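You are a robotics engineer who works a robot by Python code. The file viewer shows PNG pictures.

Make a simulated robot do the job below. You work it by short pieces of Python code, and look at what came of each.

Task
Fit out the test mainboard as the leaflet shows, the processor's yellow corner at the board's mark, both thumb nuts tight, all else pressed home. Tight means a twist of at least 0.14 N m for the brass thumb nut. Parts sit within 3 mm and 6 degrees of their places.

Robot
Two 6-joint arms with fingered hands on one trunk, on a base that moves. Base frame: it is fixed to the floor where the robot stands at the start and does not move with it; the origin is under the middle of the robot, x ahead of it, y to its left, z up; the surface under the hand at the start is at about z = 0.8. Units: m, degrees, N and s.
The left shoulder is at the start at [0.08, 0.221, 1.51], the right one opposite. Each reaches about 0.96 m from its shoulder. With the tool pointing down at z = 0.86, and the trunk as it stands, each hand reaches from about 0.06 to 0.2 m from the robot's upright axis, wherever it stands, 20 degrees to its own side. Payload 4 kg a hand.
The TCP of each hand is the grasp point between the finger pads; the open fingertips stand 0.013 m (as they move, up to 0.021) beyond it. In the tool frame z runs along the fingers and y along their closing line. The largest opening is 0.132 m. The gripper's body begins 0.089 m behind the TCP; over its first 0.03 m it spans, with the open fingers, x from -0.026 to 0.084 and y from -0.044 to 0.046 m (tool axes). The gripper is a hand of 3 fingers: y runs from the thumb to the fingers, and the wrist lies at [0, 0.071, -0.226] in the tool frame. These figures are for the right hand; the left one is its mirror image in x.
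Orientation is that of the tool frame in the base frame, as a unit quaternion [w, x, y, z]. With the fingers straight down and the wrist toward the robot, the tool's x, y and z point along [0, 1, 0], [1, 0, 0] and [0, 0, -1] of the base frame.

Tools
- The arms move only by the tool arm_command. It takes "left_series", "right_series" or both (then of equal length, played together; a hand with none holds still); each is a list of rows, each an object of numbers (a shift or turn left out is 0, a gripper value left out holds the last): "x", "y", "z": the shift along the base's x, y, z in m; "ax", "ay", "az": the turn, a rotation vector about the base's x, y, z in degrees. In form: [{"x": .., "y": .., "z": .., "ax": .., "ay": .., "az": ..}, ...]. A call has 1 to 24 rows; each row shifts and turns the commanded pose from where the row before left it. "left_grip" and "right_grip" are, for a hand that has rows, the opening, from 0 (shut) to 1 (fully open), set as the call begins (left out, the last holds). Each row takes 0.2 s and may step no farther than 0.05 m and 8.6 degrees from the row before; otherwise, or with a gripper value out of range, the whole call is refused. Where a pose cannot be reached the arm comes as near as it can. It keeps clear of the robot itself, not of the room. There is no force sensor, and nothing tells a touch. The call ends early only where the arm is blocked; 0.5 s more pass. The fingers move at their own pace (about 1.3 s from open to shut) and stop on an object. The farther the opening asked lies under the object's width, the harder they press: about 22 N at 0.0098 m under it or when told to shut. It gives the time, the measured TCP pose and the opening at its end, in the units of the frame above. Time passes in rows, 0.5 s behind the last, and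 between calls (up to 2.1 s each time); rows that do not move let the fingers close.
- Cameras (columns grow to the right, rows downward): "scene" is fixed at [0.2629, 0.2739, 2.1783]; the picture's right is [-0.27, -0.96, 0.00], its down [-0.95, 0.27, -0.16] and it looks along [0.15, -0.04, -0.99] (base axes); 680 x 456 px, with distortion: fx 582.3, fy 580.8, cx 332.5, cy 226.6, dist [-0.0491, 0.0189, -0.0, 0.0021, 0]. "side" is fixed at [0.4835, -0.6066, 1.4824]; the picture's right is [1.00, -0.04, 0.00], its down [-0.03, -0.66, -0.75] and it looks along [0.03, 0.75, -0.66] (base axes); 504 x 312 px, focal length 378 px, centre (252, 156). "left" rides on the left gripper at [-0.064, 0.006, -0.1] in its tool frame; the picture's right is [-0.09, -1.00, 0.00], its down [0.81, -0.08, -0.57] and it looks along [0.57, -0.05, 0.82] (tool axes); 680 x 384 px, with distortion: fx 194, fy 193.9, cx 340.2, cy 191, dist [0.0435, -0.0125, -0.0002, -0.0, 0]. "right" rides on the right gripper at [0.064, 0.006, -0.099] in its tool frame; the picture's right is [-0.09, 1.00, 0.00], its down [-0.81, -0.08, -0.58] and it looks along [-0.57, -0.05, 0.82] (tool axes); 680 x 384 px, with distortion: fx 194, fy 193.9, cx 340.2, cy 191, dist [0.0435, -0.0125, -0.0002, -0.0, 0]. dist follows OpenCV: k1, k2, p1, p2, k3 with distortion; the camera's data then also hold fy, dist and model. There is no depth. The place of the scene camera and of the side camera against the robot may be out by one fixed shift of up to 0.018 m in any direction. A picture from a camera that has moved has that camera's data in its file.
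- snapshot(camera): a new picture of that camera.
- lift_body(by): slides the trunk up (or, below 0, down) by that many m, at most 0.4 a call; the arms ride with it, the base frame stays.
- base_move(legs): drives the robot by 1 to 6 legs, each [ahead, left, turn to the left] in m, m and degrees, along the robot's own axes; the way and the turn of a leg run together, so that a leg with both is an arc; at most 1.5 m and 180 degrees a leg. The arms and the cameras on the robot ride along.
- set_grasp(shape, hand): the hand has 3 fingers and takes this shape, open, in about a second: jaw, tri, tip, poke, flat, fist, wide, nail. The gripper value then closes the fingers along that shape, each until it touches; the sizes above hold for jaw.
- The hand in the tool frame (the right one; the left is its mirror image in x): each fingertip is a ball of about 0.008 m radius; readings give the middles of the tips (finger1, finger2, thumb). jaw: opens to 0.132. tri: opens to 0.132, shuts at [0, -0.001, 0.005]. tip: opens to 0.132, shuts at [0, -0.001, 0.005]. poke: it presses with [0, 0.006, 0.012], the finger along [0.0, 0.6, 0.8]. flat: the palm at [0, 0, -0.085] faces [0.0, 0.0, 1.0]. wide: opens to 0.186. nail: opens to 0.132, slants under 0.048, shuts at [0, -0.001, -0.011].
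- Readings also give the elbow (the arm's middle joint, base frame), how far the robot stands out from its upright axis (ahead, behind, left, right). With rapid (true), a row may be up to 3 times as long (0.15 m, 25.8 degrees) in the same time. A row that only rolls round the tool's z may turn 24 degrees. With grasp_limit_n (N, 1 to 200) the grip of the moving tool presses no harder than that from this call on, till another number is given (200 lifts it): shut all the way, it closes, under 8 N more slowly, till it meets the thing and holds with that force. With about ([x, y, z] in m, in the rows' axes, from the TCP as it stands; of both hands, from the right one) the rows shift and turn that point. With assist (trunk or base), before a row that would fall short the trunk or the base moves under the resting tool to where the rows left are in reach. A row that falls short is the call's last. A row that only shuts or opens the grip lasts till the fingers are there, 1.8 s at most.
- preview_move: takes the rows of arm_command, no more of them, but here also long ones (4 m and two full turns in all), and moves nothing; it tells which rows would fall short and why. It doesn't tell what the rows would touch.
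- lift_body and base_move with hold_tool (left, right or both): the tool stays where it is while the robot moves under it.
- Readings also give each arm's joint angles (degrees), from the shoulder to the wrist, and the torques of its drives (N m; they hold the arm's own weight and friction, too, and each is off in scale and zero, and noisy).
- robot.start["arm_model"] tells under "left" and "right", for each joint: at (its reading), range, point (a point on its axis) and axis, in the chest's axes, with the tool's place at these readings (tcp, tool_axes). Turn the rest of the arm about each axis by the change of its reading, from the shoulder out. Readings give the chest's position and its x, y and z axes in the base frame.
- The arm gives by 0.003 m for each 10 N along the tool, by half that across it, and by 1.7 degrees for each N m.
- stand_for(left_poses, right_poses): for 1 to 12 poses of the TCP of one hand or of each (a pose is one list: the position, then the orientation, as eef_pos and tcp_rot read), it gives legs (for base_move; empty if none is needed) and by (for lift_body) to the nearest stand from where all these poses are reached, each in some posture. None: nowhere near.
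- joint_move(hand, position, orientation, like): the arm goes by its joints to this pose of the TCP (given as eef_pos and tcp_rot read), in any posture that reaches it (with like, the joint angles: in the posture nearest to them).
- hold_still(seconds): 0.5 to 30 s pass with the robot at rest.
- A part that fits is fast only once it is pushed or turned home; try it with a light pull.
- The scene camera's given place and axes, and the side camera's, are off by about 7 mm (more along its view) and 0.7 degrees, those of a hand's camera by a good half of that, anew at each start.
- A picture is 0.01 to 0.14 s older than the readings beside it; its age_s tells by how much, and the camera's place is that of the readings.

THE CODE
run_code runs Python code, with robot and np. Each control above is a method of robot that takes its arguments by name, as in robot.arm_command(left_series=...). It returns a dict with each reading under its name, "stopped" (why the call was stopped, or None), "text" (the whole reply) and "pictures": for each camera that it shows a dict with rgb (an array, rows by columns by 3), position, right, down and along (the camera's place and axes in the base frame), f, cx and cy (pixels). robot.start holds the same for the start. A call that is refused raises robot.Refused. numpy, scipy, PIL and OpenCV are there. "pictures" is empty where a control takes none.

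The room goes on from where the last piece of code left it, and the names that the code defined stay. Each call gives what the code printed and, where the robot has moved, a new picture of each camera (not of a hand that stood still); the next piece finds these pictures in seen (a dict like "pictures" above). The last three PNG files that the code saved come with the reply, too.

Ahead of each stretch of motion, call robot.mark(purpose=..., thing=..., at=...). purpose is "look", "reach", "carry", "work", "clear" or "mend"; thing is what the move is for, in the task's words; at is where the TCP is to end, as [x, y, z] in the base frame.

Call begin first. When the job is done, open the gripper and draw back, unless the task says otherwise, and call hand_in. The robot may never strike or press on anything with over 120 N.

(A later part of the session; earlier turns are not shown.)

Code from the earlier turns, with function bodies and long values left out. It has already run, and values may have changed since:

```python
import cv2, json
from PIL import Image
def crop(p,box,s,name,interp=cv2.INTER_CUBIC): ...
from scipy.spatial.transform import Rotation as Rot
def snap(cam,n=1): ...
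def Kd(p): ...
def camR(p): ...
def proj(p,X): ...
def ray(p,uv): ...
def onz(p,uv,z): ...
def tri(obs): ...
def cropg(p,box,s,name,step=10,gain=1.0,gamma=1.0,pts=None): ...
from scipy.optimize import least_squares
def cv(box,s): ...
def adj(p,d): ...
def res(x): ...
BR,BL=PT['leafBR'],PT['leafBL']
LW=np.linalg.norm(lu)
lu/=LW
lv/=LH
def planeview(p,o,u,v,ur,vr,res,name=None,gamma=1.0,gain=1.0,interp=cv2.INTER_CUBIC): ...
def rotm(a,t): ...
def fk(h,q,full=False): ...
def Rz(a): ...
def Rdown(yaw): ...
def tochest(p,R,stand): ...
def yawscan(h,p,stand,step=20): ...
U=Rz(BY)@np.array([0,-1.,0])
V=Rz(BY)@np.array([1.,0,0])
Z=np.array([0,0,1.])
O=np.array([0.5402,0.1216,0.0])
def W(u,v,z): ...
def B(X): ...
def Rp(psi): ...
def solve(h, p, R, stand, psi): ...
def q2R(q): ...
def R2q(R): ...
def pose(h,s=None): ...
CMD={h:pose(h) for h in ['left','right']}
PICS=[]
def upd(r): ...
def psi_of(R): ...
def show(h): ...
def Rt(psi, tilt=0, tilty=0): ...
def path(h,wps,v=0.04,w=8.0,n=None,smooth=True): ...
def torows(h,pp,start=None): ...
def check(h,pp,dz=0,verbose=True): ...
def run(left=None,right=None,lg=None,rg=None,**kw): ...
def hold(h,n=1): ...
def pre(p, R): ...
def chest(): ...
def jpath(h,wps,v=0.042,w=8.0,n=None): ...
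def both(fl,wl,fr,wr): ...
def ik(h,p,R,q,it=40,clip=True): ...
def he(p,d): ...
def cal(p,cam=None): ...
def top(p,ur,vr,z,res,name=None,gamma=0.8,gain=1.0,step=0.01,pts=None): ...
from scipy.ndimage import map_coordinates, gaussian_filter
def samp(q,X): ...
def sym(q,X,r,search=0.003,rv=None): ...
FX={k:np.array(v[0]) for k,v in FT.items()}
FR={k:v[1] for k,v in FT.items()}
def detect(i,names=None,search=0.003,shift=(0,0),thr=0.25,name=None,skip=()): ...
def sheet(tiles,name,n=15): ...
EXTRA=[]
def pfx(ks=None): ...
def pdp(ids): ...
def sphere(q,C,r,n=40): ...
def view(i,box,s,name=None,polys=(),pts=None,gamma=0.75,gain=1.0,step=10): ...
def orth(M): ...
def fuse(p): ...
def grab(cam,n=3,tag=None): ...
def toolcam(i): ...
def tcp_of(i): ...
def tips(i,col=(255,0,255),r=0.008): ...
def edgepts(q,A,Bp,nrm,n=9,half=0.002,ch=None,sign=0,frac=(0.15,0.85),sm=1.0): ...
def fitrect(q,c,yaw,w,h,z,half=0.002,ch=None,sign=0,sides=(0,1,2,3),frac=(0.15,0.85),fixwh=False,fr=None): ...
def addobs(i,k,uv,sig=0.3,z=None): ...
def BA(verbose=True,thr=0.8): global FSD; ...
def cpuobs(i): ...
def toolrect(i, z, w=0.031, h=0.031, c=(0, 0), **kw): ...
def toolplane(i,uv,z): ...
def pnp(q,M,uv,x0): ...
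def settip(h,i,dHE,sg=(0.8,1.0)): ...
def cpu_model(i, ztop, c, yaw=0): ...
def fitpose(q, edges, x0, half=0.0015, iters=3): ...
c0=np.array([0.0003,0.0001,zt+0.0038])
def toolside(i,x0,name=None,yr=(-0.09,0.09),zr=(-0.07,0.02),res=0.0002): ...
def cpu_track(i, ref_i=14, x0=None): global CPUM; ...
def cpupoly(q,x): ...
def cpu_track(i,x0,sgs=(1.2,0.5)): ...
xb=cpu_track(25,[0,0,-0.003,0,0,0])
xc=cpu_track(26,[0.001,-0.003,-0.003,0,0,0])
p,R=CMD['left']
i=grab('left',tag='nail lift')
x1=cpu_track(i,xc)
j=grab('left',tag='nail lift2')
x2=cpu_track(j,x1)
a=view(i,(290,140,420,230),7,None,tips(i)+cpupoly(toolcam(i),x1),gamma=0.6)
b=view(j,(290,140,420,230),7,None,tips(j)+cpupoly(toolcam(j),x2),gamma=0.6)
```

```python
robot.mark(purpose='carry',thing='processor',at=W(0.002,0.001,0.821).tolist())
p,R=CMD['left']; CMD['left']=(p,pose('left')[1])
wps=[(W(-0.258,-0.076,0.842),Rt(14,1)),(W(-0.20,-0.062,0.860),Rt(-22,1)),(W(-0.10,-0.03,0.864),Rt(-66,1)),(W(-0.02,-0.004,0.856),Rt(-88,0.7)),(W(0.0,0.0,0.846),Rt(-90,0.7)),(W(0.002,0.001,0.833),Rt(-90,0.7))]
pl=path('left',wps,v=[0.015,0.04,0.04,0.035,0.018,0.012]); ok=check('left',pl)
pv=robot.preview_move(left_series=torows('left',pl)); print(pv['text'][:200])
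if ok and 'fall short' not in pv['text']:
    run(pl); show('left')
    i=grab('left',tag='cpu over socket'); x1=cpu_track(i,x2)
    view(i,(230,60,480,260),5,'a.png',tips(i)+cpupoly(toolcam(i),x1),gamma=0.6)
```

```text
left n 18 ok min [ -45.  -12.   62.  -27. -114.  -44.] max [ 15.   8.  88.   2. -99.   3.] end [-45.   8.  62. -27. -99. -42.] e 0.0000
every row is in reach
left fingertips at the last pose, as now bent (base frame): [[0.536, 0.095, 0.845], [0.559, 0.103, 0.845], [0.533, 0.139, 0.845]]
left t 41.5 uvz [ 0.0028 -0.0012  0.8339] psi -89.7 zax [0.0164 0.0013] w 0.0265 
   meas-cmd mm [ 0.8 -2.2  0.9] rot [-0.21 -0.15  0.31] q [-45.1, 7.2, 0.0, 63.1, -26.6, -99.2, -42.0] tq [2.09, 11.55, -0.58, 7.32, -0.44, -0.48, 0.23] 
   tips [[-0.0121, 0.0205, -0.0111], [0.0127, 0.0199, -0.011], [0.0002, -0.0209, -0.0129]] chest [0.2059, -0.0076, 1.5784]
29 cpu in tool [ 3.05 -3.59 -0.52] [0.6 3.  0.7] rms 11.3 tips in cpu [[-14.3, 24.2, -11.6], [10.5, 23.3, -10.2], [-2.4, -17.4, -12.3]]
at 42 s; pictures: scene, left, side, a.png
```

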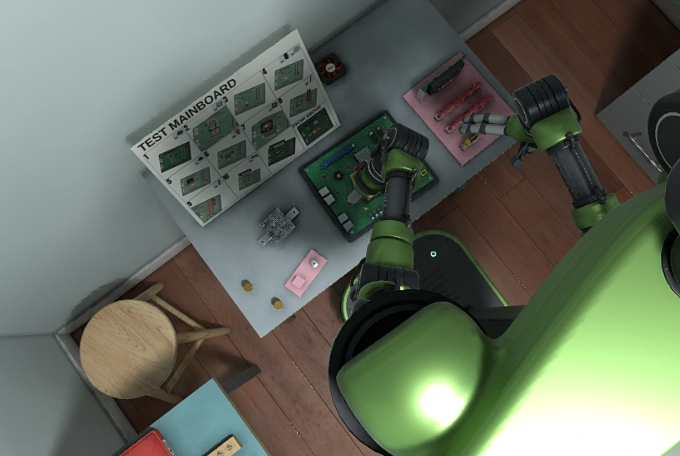

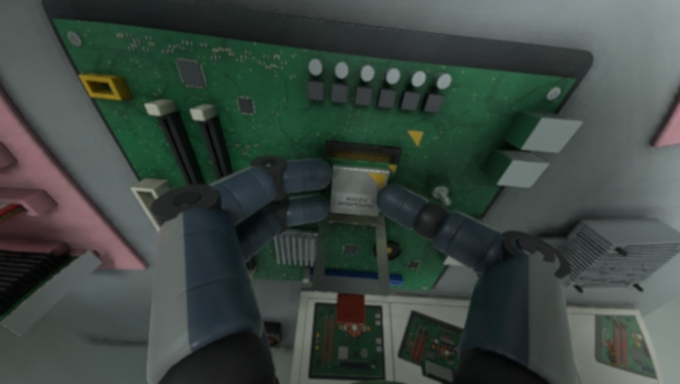

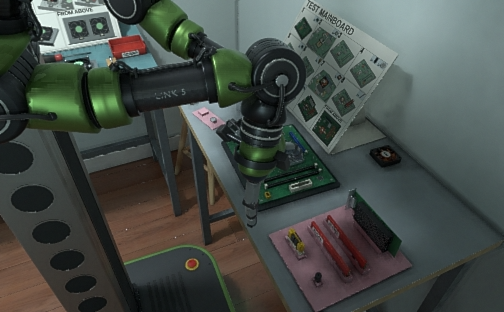

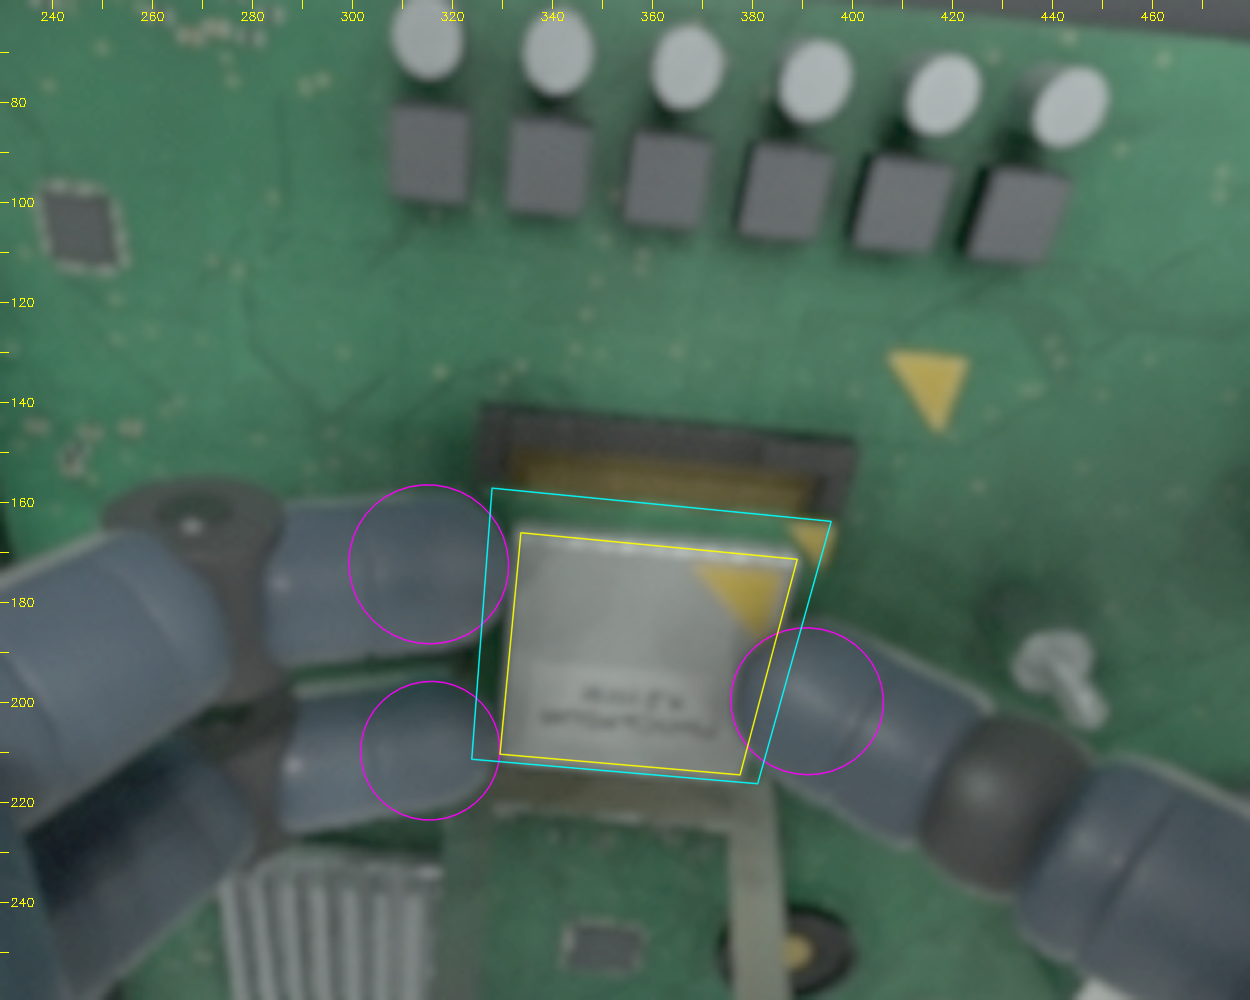

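```python
FX['chipC']=np.array([-.0068,.0795,.818]); FR['chipC']=0.010
T=detect(29,['screwNL','screwNR','chipD','chipF','chipA','chipC'],search=0.003)
T+=detect(0,['chipC'],search=0.0015)+detect(2,['chipC'],search=0.0015)
EXTRA.append(([('chipC',2,1),('screwFL',2,-1)],0,0.0008))
for k in range(6):
    FX['cap%d'%k]=np.array([-0.0315+0.012*k,-0.0565,0.827]); FR['cap%d'%k]=0.005
    EXTRA.append(([('cap%d'%k,2,1),('cap0',2,-1)],0,0.0001)) if k else None
for i in [4,29]: T+=detect(i,['cap%d'%k for k in range(6)],search=0.003,thr=0.3)
sheet(T,'a.png')
BA(); pfx(['sock','screwNL','screwNR','screwFL','screwFR','chipD','cap0','cap5']); print(B(tcp_of(29)[0])); pdp([29])
top(29,(-0.04,0.04),(-0.04,0.03),FX['sock'][2],0.00007,'b.png',gamma=0.7,gain=1.6,step=0.005);
```

```text
29 left screwNL(-0.8,0.3|0.02) screwNR(-2.0,0.6|0.03) chipD(-1.3,0.4|0.06) chipF(-1.8,0.1|0.08) chipA(-0.5,-0.7|0.12) chipC!(-0.1,-0.0|0.40)
0 left chipC(0.8,0.6|0.23)
2 left chipC(0.7,0.6|0.12)
4 left cap0(-0.1,0.7|0.01) cap1(-0.2,0.8|0.01) cap2(-0.5,0.7|0.01) cap3(-0.4,0.6|0.00) cap4(-0.5,0.6|0.00) cap5(-0.8,0.6|0.02)
29 left cap0(-0.8,0.8|0.02) cap1(-1.0,0.8|0.01) cap2(-1.3,0.8|0.01) cap3(-1.5,0.8|0.01) cap4(-1.8,0.8|0.02) cap5(-2.1,0.7|0.02)
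cost 88.2 nobs 354 tip [ 0.7 -0.1 -0.5 -0.2  0.2 -0.2]
left HE mm [-6.75 -0.73  2.98] deg [-0.25 -0.08 -0.01] sd [0.3  0.37 0.45] [0.12 0.09 0.08]
right HE mm [-1.7  -1.07  3.09] deg [ 0.14 -0.18  0.33] sd [1.06 1.31 0.91] [0.22 0.15 0.14]
big: []
sock [ -1.4   3.1 820.2] [0.4 0.4 0.8] | screwNL [-91.5 -54.9 817.9] [0.5 0.3 0.6] | screwNR [138.6 -54.9 817.9] [0.4 0.4 0.6] | screwFL [-91.3 131.5 817.9] [0.5 0.4 0.6] | screwFR [139.2 131.2 817.9] [0.5 0.6 0.7] | chipD [ 65.4 -33.9 817.8] [0.4 0.4 0.7] | cap0 [-32.3 -55.8 825.3] [0.4 0.3 0.9] | cap5 [ 27.4 -55.9 825.3] [0.3 0.3 0.9] | 
[ 0.0035 -0.0004  0.8337]
29 cpu over socket dp uvz [ 0.47 -0.27  0.3 ] deg [-0.07 -0.02 -0.03]
at 42 s; pictures: a.png, b.png
```

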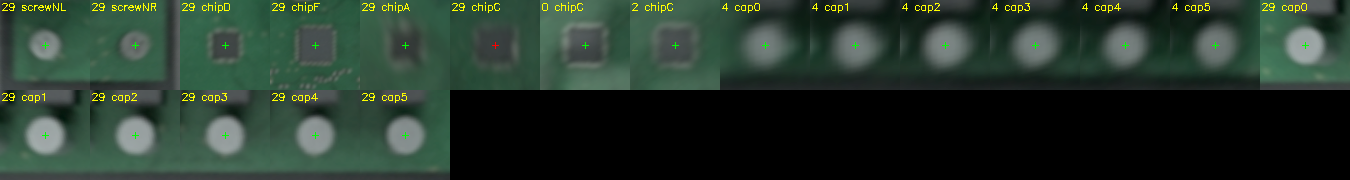

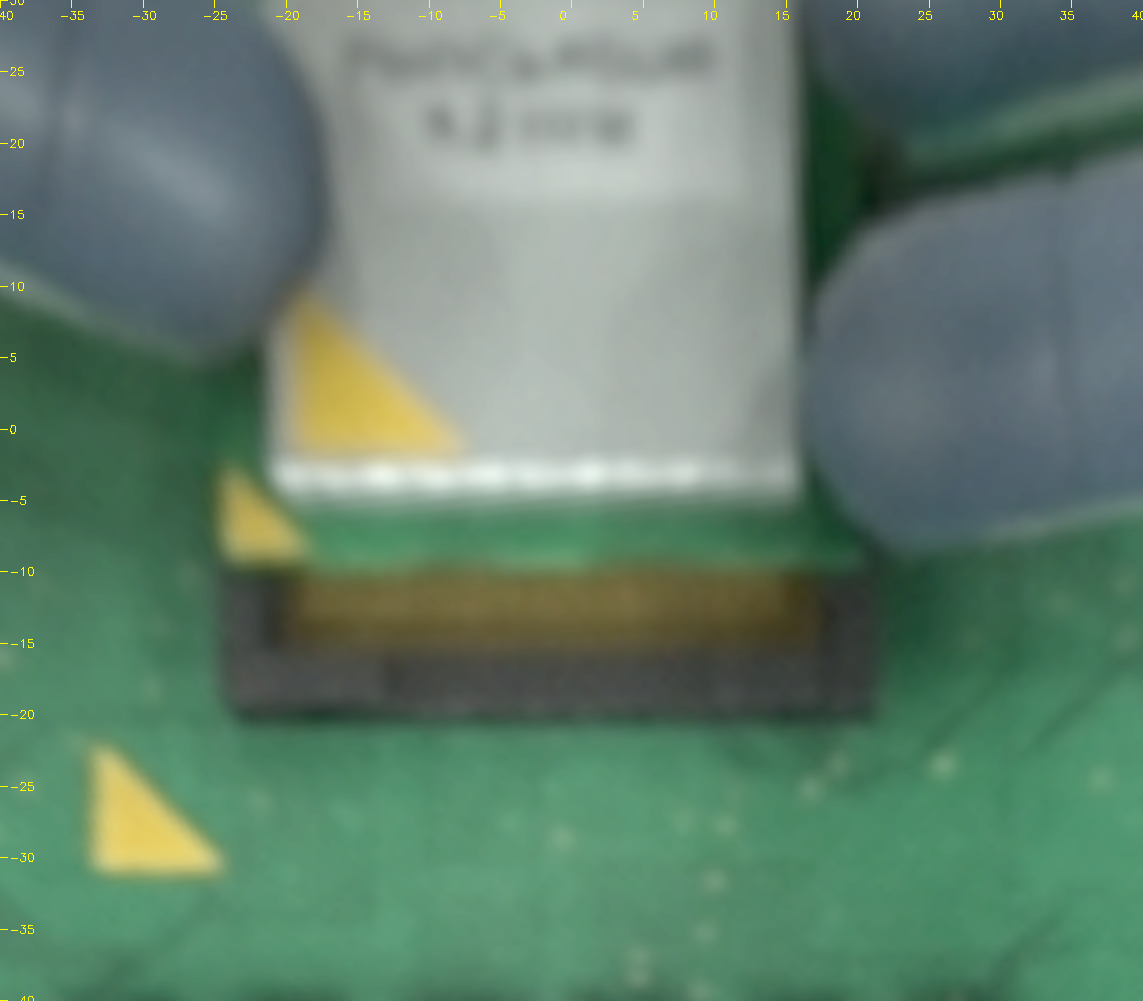

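```python
q=cal(29)
def line(q,a,b,z,nr,**kw):
    E=B(edgepts(q,W(*a,z),W(*b,z),nr,**kw)); d=np.array(b)-a; k=0 if abs(d[0])>abs(d[1]) else 1
    c=np.polyfit(E[:,k],E[:,1-k],1); mid=np.polyval(c,(a[k]+b[k])/2)
    return round(mid*1e3,2),round(np.degrees(c[0])*(1 if k==0 else -1),2),round(np.std(E[:,1-k]-np.polyval(c,E[:,k]))*1e3,2)
print('sub near',line(q,(-.013,-.0172),(.018,-.0172),0.8352,-V,ch=[-1,1,0],sign=-1,half=0.0015,frac=(0,1)))
print('ihs near',line(q,(-.013,-.0145),(.013,-.0145),0.8372,-V,ch=[1,0,0],sign=-1,half=0.0015,frac=(0,1)))
print('ihs right',line(q,(.0152,-.012),(.0152,.014),0.8392,U,ch=[1,0,0],sign=-1,half=0.0015,frac=(0,1)))
print('ihs far',line(q,(-.013,.017),(.013,.017),0.8395,V,ch=[0,0,1],sign=-1,half=0.002,frac=(0,1)))
print('pad near',line(q,(-.011,-.0156),(.009,-.0156),0.8202,-V,ch=[1,0,-1],sign=-1,half=0.0015,frac=(0,1)))
print('base near',line(q,(-.022,-.0205),(.02,-.0205),0.8185,-V,ch=[-1,1,0],sign=1,half=0.0015,frac=(0,1)))
CMD['left']=tcp_of(29); p,R=CMD['left']; print(psi_of(R))
```

```text
sub near (np.float64(-16.9), np.float64(0.07), np.float64(0.15))
ihs near (np.float64(-13.6), np.float64(0.06), np.float64(0.08))
ihs right (np.float64(15.41), np.float64(0.2), np.float64(0.1))
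ihs far (np.float64(18.19), np.float64(0.22), np.float64(0.05))
pad near (np.float64(-15.35), np.float64(0.22), np.float64(0.06))
base near (np.float64(-20.06), np.float64(-0.04), np.float64(0.04))
-89.72916379959844
at 42 s; pictures: none, as the robot has not moved
```

```python
p,R=CMD['left']; p1=p-U*0.00145+V*0.0015-Z*0.005
run([(p1,R),(p1-Z*0.0045,R),(p1-Z*0.0063,R)]); show('left')
i=grab('left',tag='cpu low'); x1=cpu_track(i,x1)
BOARD=['screwNL','screwNR','screwFL','screwFR','chipA','chipB','chipC','chipD','chipE','chipF']+['cap%d'%k for k in range(6)]
T=detect(i,['screwNL','screwNR','chipD','chipF']+['cap%d'%k for k in range(6)],search=0.002); BA(False); print(B(tcp_of(i)[0]))
q=cal(i)
print('sub near',line(q,(-.013,-.0156),(.016,-.0156),0.8239,-V,ch=[-1,1,0],sign=-1,half=0.0015,frac=(0,1)))
print('ihs near',line(q,(-.013,-.0125),(.013,-.0125),0.8259,-V,ch=[1,0,0],sign=-1,half=0.0015,frac=(0,1)))
print('ihs right',line(q,(.0138,-.011),(.0138,.014),0.8279,U,ch=[1,0,0],sign=-1,half=0.0015,frac=(0,1)))
top(i,(-0.04,0.04),(-0.035,0.035),0.8230,0.00007,'b.png',gamma=0.7,gain=1.6,step=0.005);
```

```text
left t 42.5 uvz [0.0013 0.0005 0.8227] psi -89.7 zax [0.0164 0.0013] w 0.0247 
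   meas-cmd mm [-0.7 -0.6  0.3] rot [0.15 0.06 0.04] q [-44.8, 8.1, 0.0, 59.9, -26.6, -97.0, -41.2] tq [1.49, 12.55, -0.63, 6.05, -0.42, -0.39, 0.25] 
   tips [[-0.0121, 0.0205, -0.0111], [0.0124, 0.0203, -0.0109], [0.0002, -0.0209, -0.0123]] chest [0.2061, -0.0076, 1.5784]
30 cpu in tool [ 2.77 -3.66  0.07] [-2.7  3.8  1.1] rms 11.1 tips in cpu [[-13.7, 25.0, -10.9], [10.7, 24.3, -9.1], [-2.0, -16.6, -13.3]]
30 left screwNL(0.0,0.0|0.02) screwNR(-0.3,0.1|0.05) chipD(-0.1,0.1|0.08) chipF(-0.1,0.1|0.09) cap0(0.0,0.0|0.02) cap1(0.1,0.0|0.02) cap2(0.1,0.0|0.01) cap3(0.0,0.0|0.01) cap4(0.0,0.1|0.02) cap5(0.0,0.0|0.02)
[0.001  0.0005 0.8223]
sub near (np.float64(-16.4), np.float64(0.57), np.float64(0.08))
ihs near (np.float64(-13.13), np.float64(1.43), np.float64(0.03))
ihs right (np.float64(12.84), np.float64(0.04), np.float64(0.07))
at 43 s; pictures: scene, left, side, b.png
```

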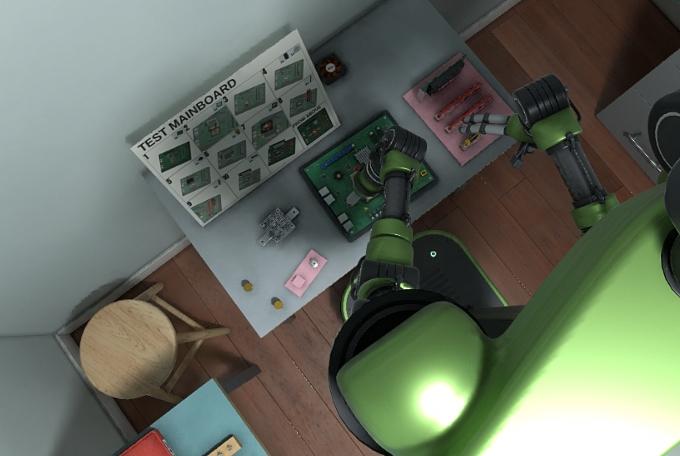

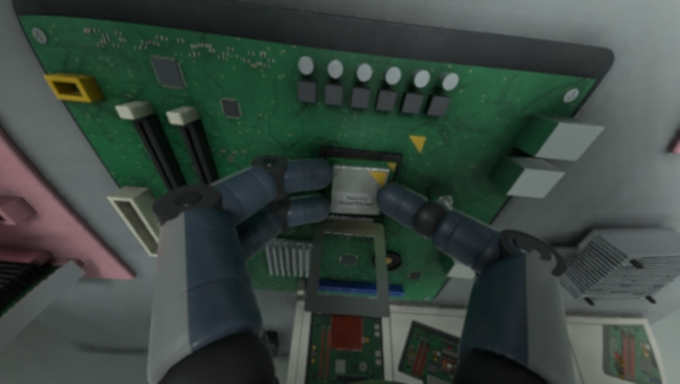

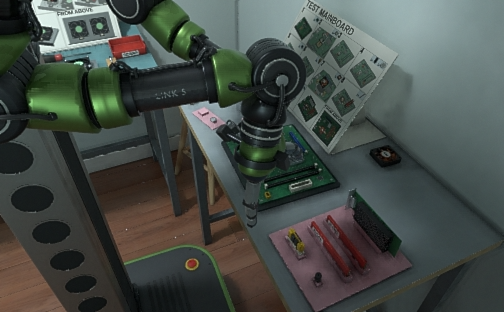

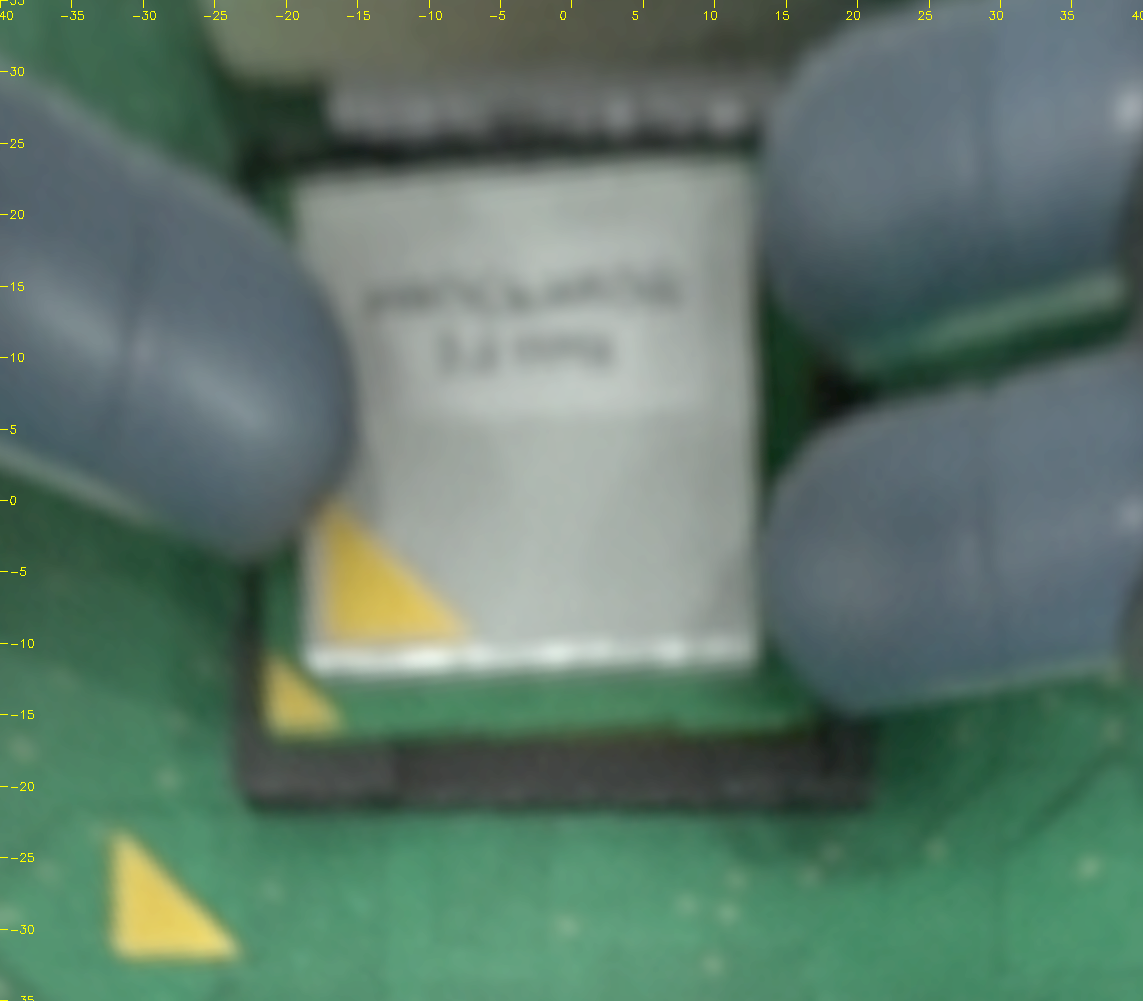

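```python
p,R=CMD['left']; p1=p+U*0.0011+V*0.0004
run([(p1,R),(p1,R),(p1-Z*0.001,R)],lg=0.172); show('left')
i=grab('left',tag='cpu low2'); x1=cpu_track(i,x1)
NEAR=['screwNL','screwNR','chipD','chipF']+['cap%d'%k for k in range(6)]
T=detect(i,NEAR,search=0.002); BA(False); print(B(tcp_of(i)[0]))
top(i,(-0.04,0.04),(-0.035,0.035),0.8220,0.00007,'b.png',gamma=0.7,gain=1.6,step=0.005);
```

```text
left t 43.4 uvz [0.0024 0.0025 0.8215] psi -89.7 zax [0.0164 0.0013] w 0.0244 
   meas-cmd mm [-0.7  1.1  0.1] rot [0.15 0.06 0.04] q [-44.8, 8.5, 0.0, 59.2, -26.6, -96.7, -41.0] tq [2.39, 12.64, -0.7, 6.43, -0.57, -0.36, 0.24] 
   tips [[-0.0121, 0.0205, -0.0111], [0.0124, 0.0203, -0.0109], [0.0002, -0.0209, -0.0123]] chest [0.206, -0.0076, 1.5784]
31 cpu in tool [ 2.91 -3.73  0.47] [-3.   3.6  0.8] rms 11.1 tips in cpu [[-13.9, 25.0, -11.2], [10.5, 24.4, -9.5], [-2.1, -16.4, -13.8]]
31 left screwNL(-1.5,0.4|0.02) screwNR(-0.7,0.4|0.04) chipD(-0.7,0.5|0.08) chipF(-0.9,0.4|0.11) cap0(-1.1,0.4|0.02) cap1(-1.0,0.4|0.02) cap2(-0.9,0.4|0.01) cap3(-0.9,0.4|0.02) cap4(-0.8,0.4|0.02) cap5(-0.8,0.4|0.02)
[0.0027 0.0015 0.8214]
at 43 s; pictures: scene, side, b.png
```

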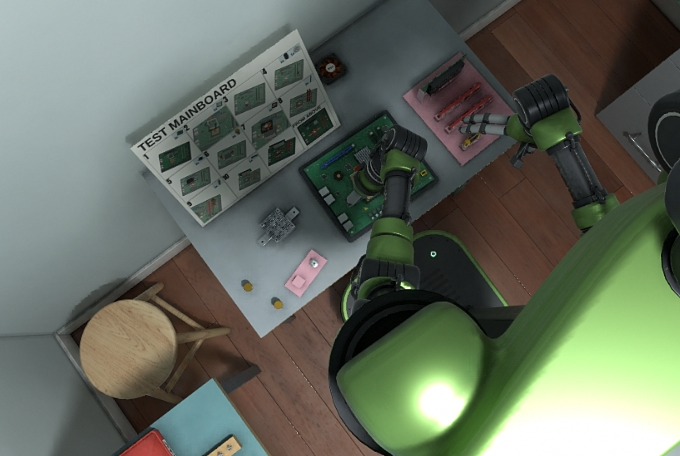

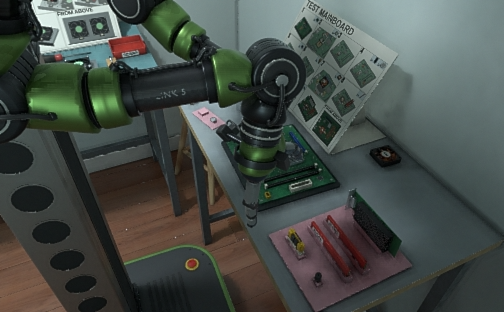

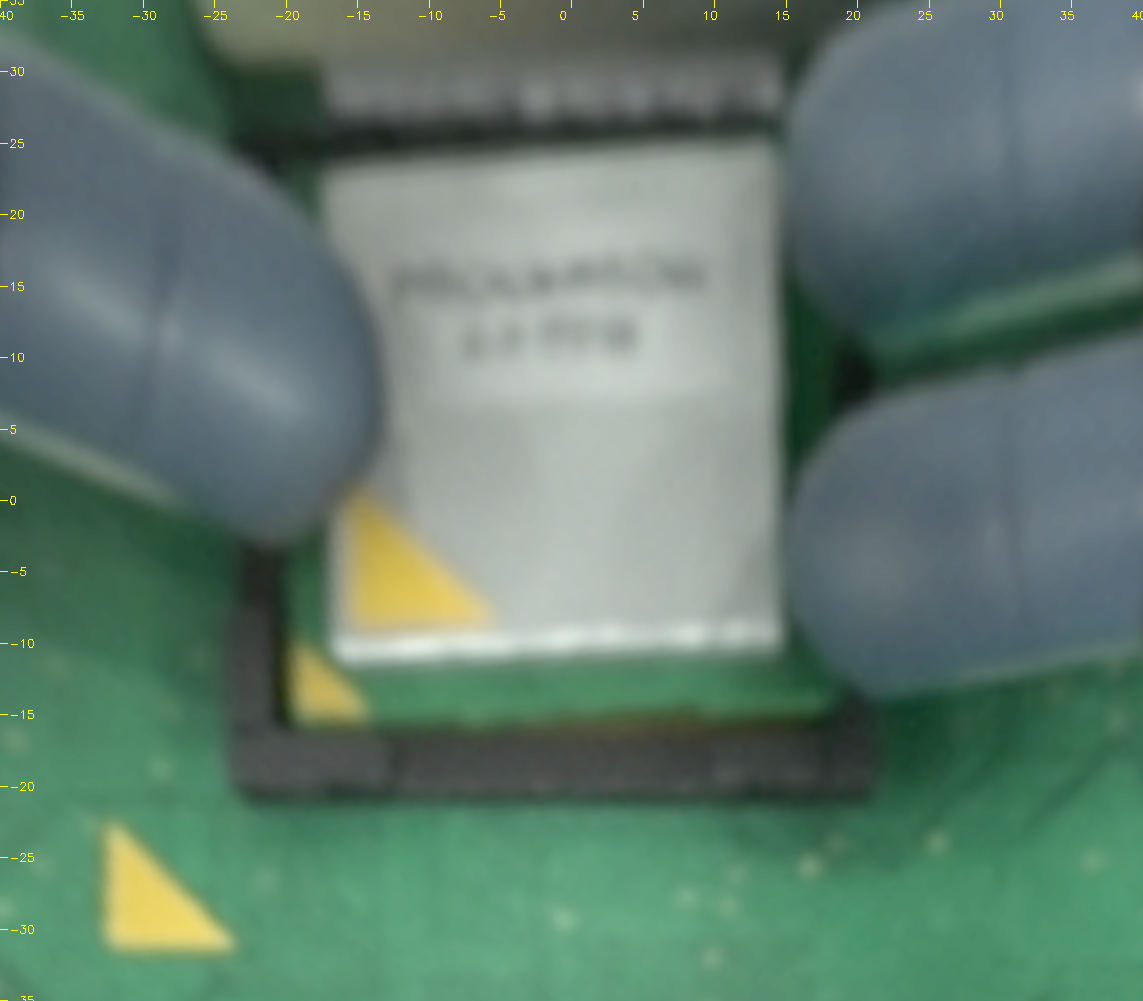

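```python
p,R=CMD['left']; p1=p-U*0.0004
run([(p1-Z*0.0006,R),(p1-Z*0.0016,R)])
i=grab('left',tag='cpu low3'); top(i,(-0.04,0.04),(-0.035,0.035),0.8220,0.00007,'a.png',gamma=0.7,gain=1.6,step=0.005);
robot.mark(purpose='clear',thing='processor',at=(p1+Z*0.012).tolist())
run([(p1-Z*0.0016,R),(p1-Z*0.001,R),(p1+Z*0.004,R),(p1+Z*0.012,R)],lg=0.26); show('left')
i=grab('left',tag='cpu released'); T=detect(i,NEAR,search=0.002); BA(False)
x,cs=fitrect(cal(i),(-0.0013,0.0033),0,.031,.032,0.8247,ch=[1,0,0],sign=-1,half=0.003); print('IHS',x)
top(i,(-0.04,0.04),(-0.035,0.035),0.8220,0.00007,'b.png',gamma=0.7,gain=1.6,step=0.005);
```

```text
left t 45.9 uvz [ 0.0024 -0.0007  0.8326] psi -89.7 zax [0.0164 0.0013] w 0.0341 
   meas-cmd mm [-0.3 -2.2 -0.8] rot [0.15 0.06 0.04] q [-44.8, 7.2, 0.0, 63.1, -26.7, -99.0, -42.2] tq [1.96, 11.54, -0.63, 7.14, -0.51, -0.53, 0.23] 
   tips [[-0.0122, 0.0244, -0.0105], [0.0113, 0.0251, -0.0109], [-0.0003, -0.0251, -0.0123]] chest [0.2058, -0.0076, 1.5784]
33 left screwNL(0.5,-1.3|0.02) screwNR(-0.4,-1.3|0.03) chipD(0.1,-1.4|0.07) chipF(-0.1,-1.3|0.10) cap0(0.4,-1.2|0.02) cap1(0.4,-1.3|0.01) cap2(0.3,-1.2|0.01) cap3(0.3,-1.3|0.01) cap4(0.3,-1.3|0.01) cap5(0.2,-1.3|0.02)
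IHS [-1.0495  2.3375  0.5446 30.0538 32.5942  0.0838]
at 46 s; pictures: scene, left, side, a.png, b.png
```

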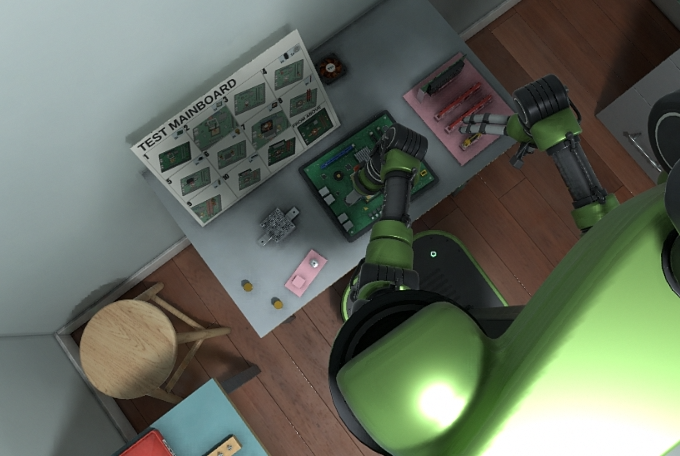

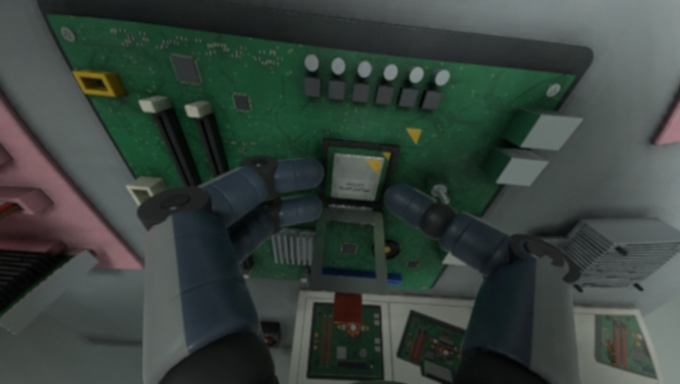

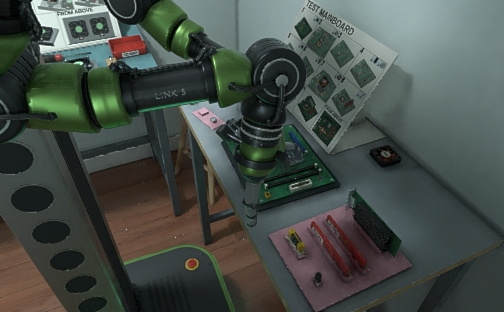

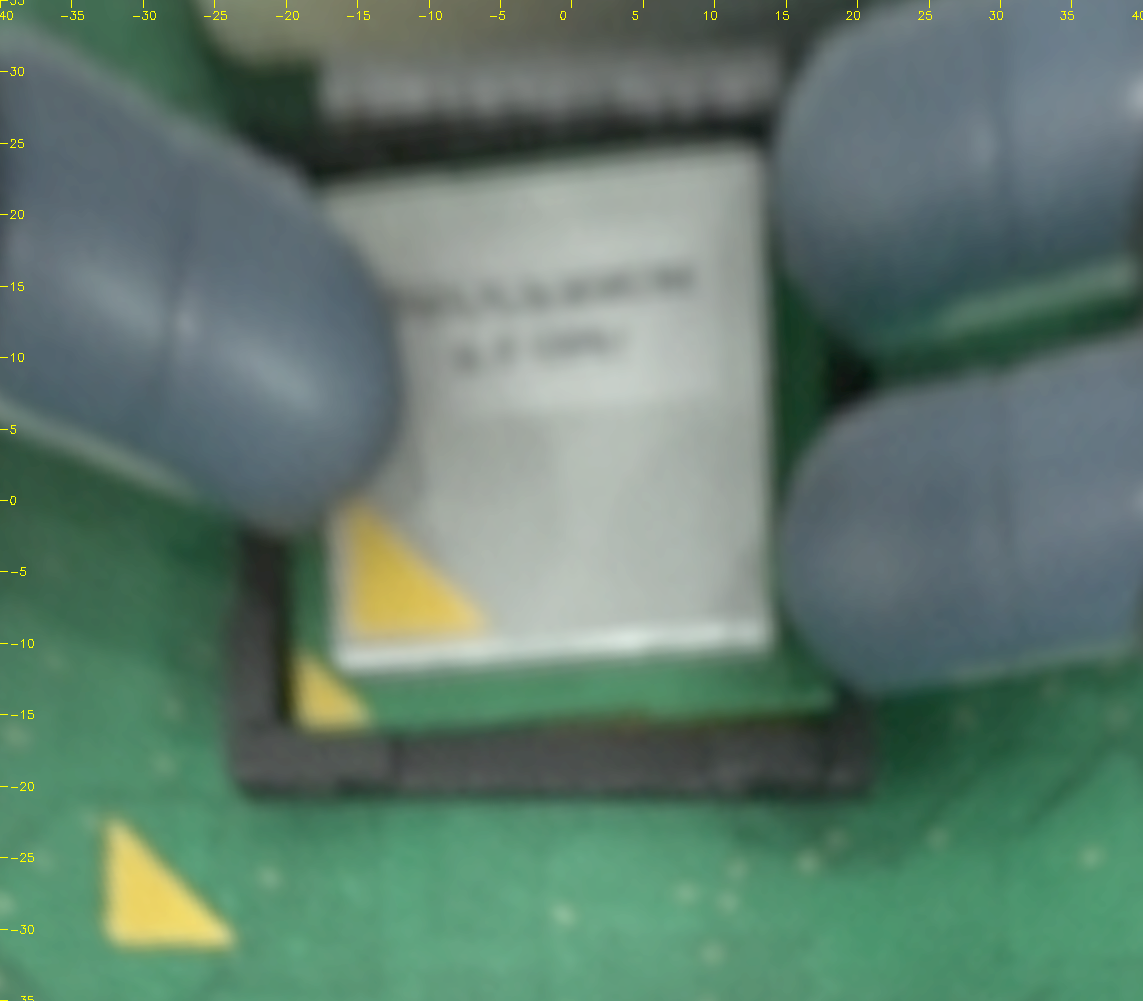

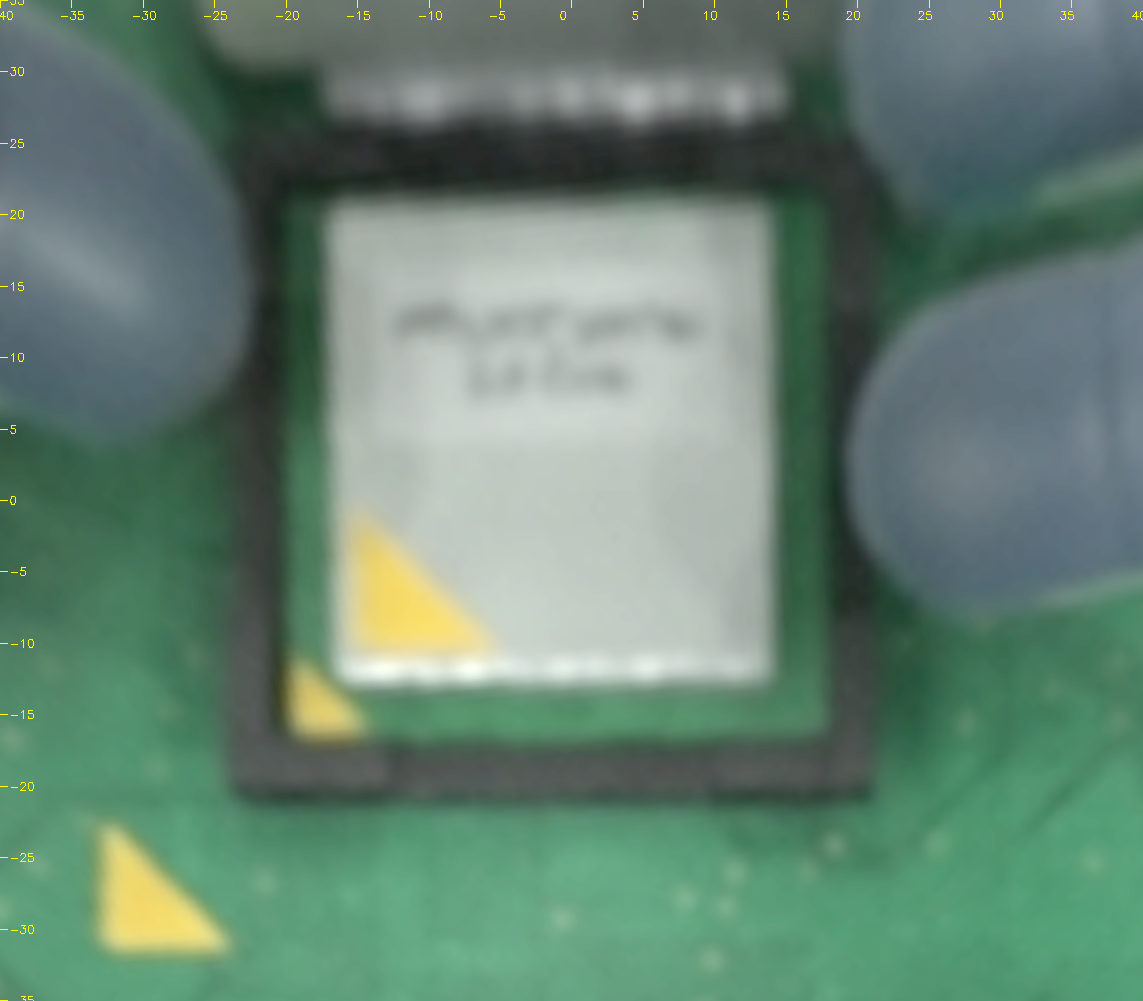

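```python
view(33,(280,190,420,384),6,'a.png',gamma=0.7,gain=1.3)
view(4,(330,85,400,160),12,'b.png',gamma=0.7,gain=1.3)
a=planeview(cal(33),BL,lu,lv,(0.2,LW),(0,0.11),0.00016,'c.png',gamma=0.8,gain=1.3)
```

```text
at 46 s; pictures: a.png, b.png, c.png
```

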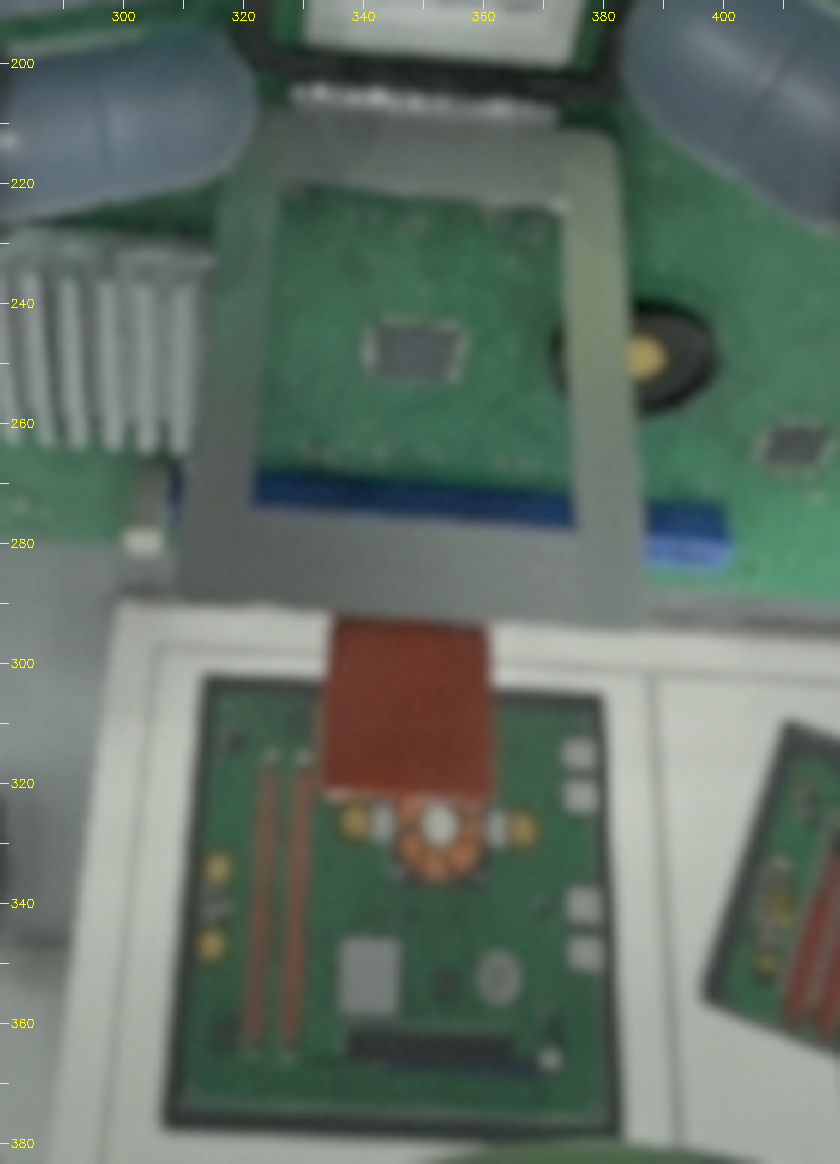

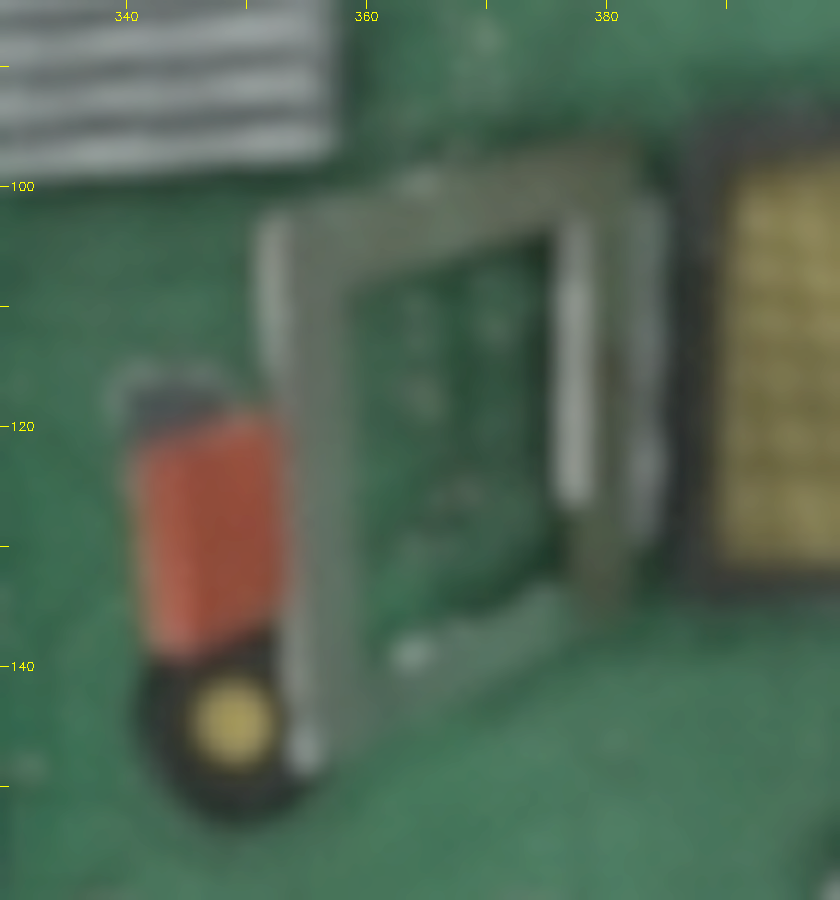

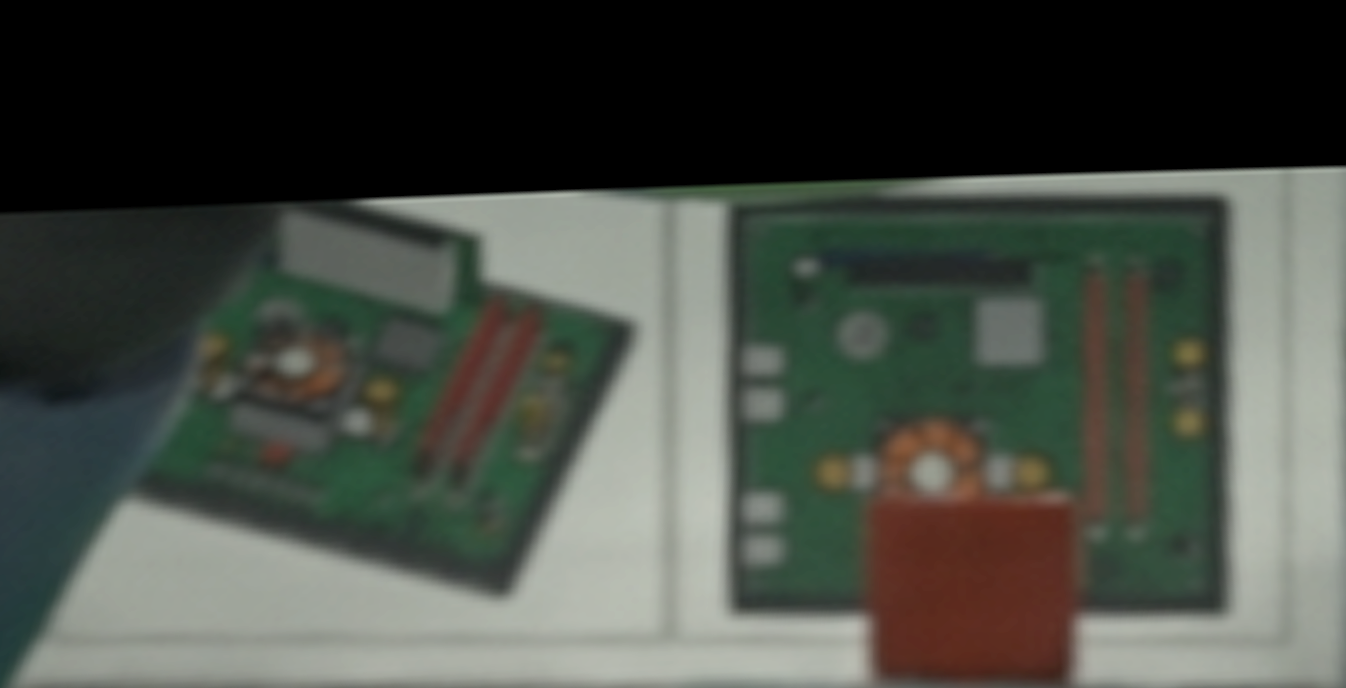

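```python
a=cv((280,190),6); b=cv((330,85),12)
for nm_,u1,u2 in [('tabTR',(321,793),(170,445)),('tabTL',(494,797),(190,660)),('tabBR',(331,618),(280,413)),('tabBL',(489,625),(295,610)),('frTR',(177,600),(285,213)),('frTL',(648,627),(320,775)),('frBR',(222,113),(635,140)),('frBL',(612,130),(630,620)),('winTR',(252,505),(350,290)),('winBR',(280,182),(555,225))]:
    X,e=tri([(cal(33),a(*u1)),(cal(4),b(*u2))]); print(nm_,np.round(B(X)*1e3,1),e)
def sideview(i,u0,vr,zr,res,name=None,gamma=0.7,gain=1.3):
    im=planeview(cal(i),O+U*u0,V,Z,vr,zr,res,None,gamma,gain).copy()
    for v in np.arange(np.ceil(vr[0]*100),vr[1]*100)*0.01:
        X=int((v-vr[0])/res); cv2.line(im,(X,0),(X,8),(255,255,0),1); cv2.putText(im,'%d'%round(v*1e3),(X-8,20),0,0.35,(255,255,0),1)
    for z in np.arange(np.ceil(zr[0]*100),zr[1]*100)*0.01:
        Y=int((zr[1]-z)/res); cv2.line(im,(0,Y),(8,Y),(255,255,0),1); cv2.putText(im,'%d'%round(z*1e3),(10,Y+3),0,0.35,(255,255,0),1)
    if name: Image.fromarray(im).save(name)
    return im
Image.fromarray(np.hstack([sideview(10,0.008,(-0.02,0.07),(0.80,0.91),0.0002),sideview(10,0.021,(-0.02,0.07),(0.80,0.91),0.0002)])).save('a.png')
```

```text
tabTR [  6.7  55.2 885.2] [array([-1. , -0.3]), array([-0. ,  0.6])]
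tabTL [ -9.7  55.1 884.9] [array([0.9, 0.3]), array([-0. , -0.5])]
tabBR [  6.6  49.9 872.8] [array([-0.6, -0.2]), array([-0. ,  0.4])]
tabBL [ -9.2  49.6 872.7] [array([0.6, 0.2]), array([-0. , -0.4])]
frTR [ 21.4  48.5 872.7] [array([-1.1, -0.4]), array([-0.1,  0.7])]
frTL [-24.2  48.3 872.4] [array([0.6, 0.2]), array([-0. , -0.3])]
frBR [ 21.6  28.9 826.8] [array([1.6, 0.7]), array([ 0.4, -1.2])]
frBL [-24.9  30.  821.9] [array([0.6, 0.1]), array([-0. , -0.3])]
winTR [ 14.8  45.8 864.6] [array([-0.1, -0. ]), array([-0. ,  0.1])]
winBR [ 14.7  35.9 829.8] [array([0.8, 0.3]), array([ 0.1, -0.6])]
at 46 s; pictures: a.png
```

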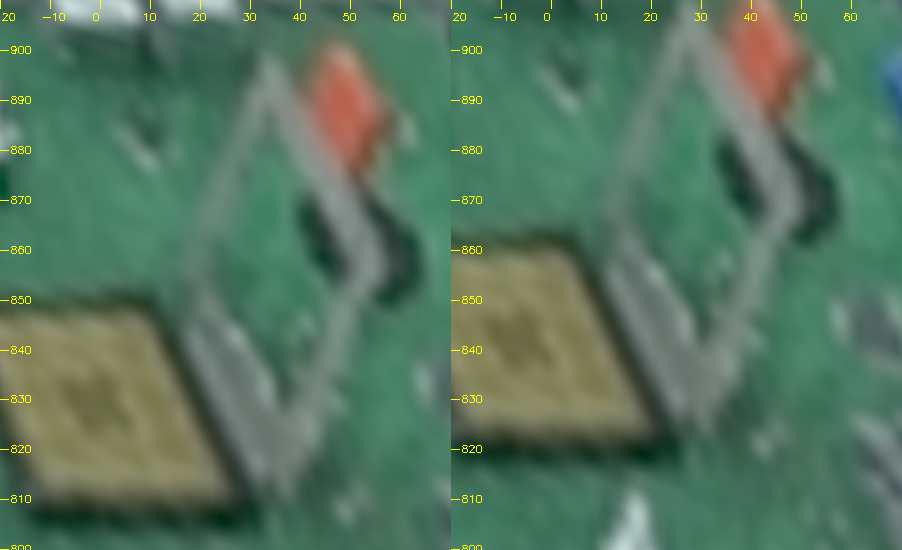

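```python
CMD['left']=tcp_of(33); R=Rt(-90,0)
def bytip(u,v,z,R,t): return W(u,v,z)-R@np.array(t)
th_=(0,-0.025,-0.0123)
robot.mark(purpose='reach',thing='load plate',at=bytip(-0.0014,0.069,0.877,R,th_).tolist())
wps=[(bytip(u,v,z,R,th_),R) for u,v,z in [(-0.014,0.006,0.872),(-0.004,0.026,0.897),(-0.0014,0.048,0.901),(-0.0014,0.066,0.897),(-0.0014,0.070,0.886),(-0.0014,0.069,0.877)]]
pl=path('left',wps,v=[0.022,0.022,0.02,0.016,0.012,0.01]); ok=check('left',pl)
arc=[(bytip(-0.0014,0.0305-r*np.cos(np.radians(a)),0.8235+r*np.sin(np.radians(a)),R,th_),R) for a,r in [(121,.062),(113,.060),(102,.0595),(90,.0595),(78,.0595),(66,.0595),(54,.0595),(43,.0595),(33,.060),(25,.060),(20,.060)]]
ok&=check('left',pl+arc)
if ok:
    run(pl); i=grab('left',tag='behind lid')
    robot.mark(purpose='work',thing='load plate',at=arc[-1][0].tolist())
    run(arc); show('left'); j=grab('left',tag='lid down')
    view(i,(250,100,500,300),4,'a.png',gamma=0.7,gain=1.2); view(j,(280,120,480,300),5,'b.png',gamma=0.7,gain=1.2)
```

```text
left n 8 ok min [ -45.    7.   55.  -30. -106.  -49.] max [ -41.   18.   69.  -27. -100.  -43.] end [ -41.   18.   55.  -29. -100.  -47.] e 0.0000
left n 19 ok min [ -50.    7.   55.  -30. -106.  -49.] max [ -41.   18.   69.  -25. -100.  -38.] end [ -50.    8.   62.  -25. -101.  -38.] e 0.0000
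left t 50.6 uvz [ 0.0232 -0.0255  0.8324] psi -90.2 zax [-0.0014 -0.0079] w 0.0341 
   meas-cmd mm [-0.4  0.4  0.7] rot [-0.08  0.45 -0.16] q [-50.1, 8.0, 0.0, 61.5, -24.7, -101.4, -38.2] tq [1.48, 12.71, -0.28, 6.08, -0.43, -0.39, 0.32] 
   tips [[-0.0122, 0.0244, -0.0105], [0.0113, 0.0251, -0.0109], [-0.0003, -0.0251, -0.0123]] chest [0.2068, -0.0093, 1.5788]
at 51 s; pictures: scene, left, side, a.png, b.png
```

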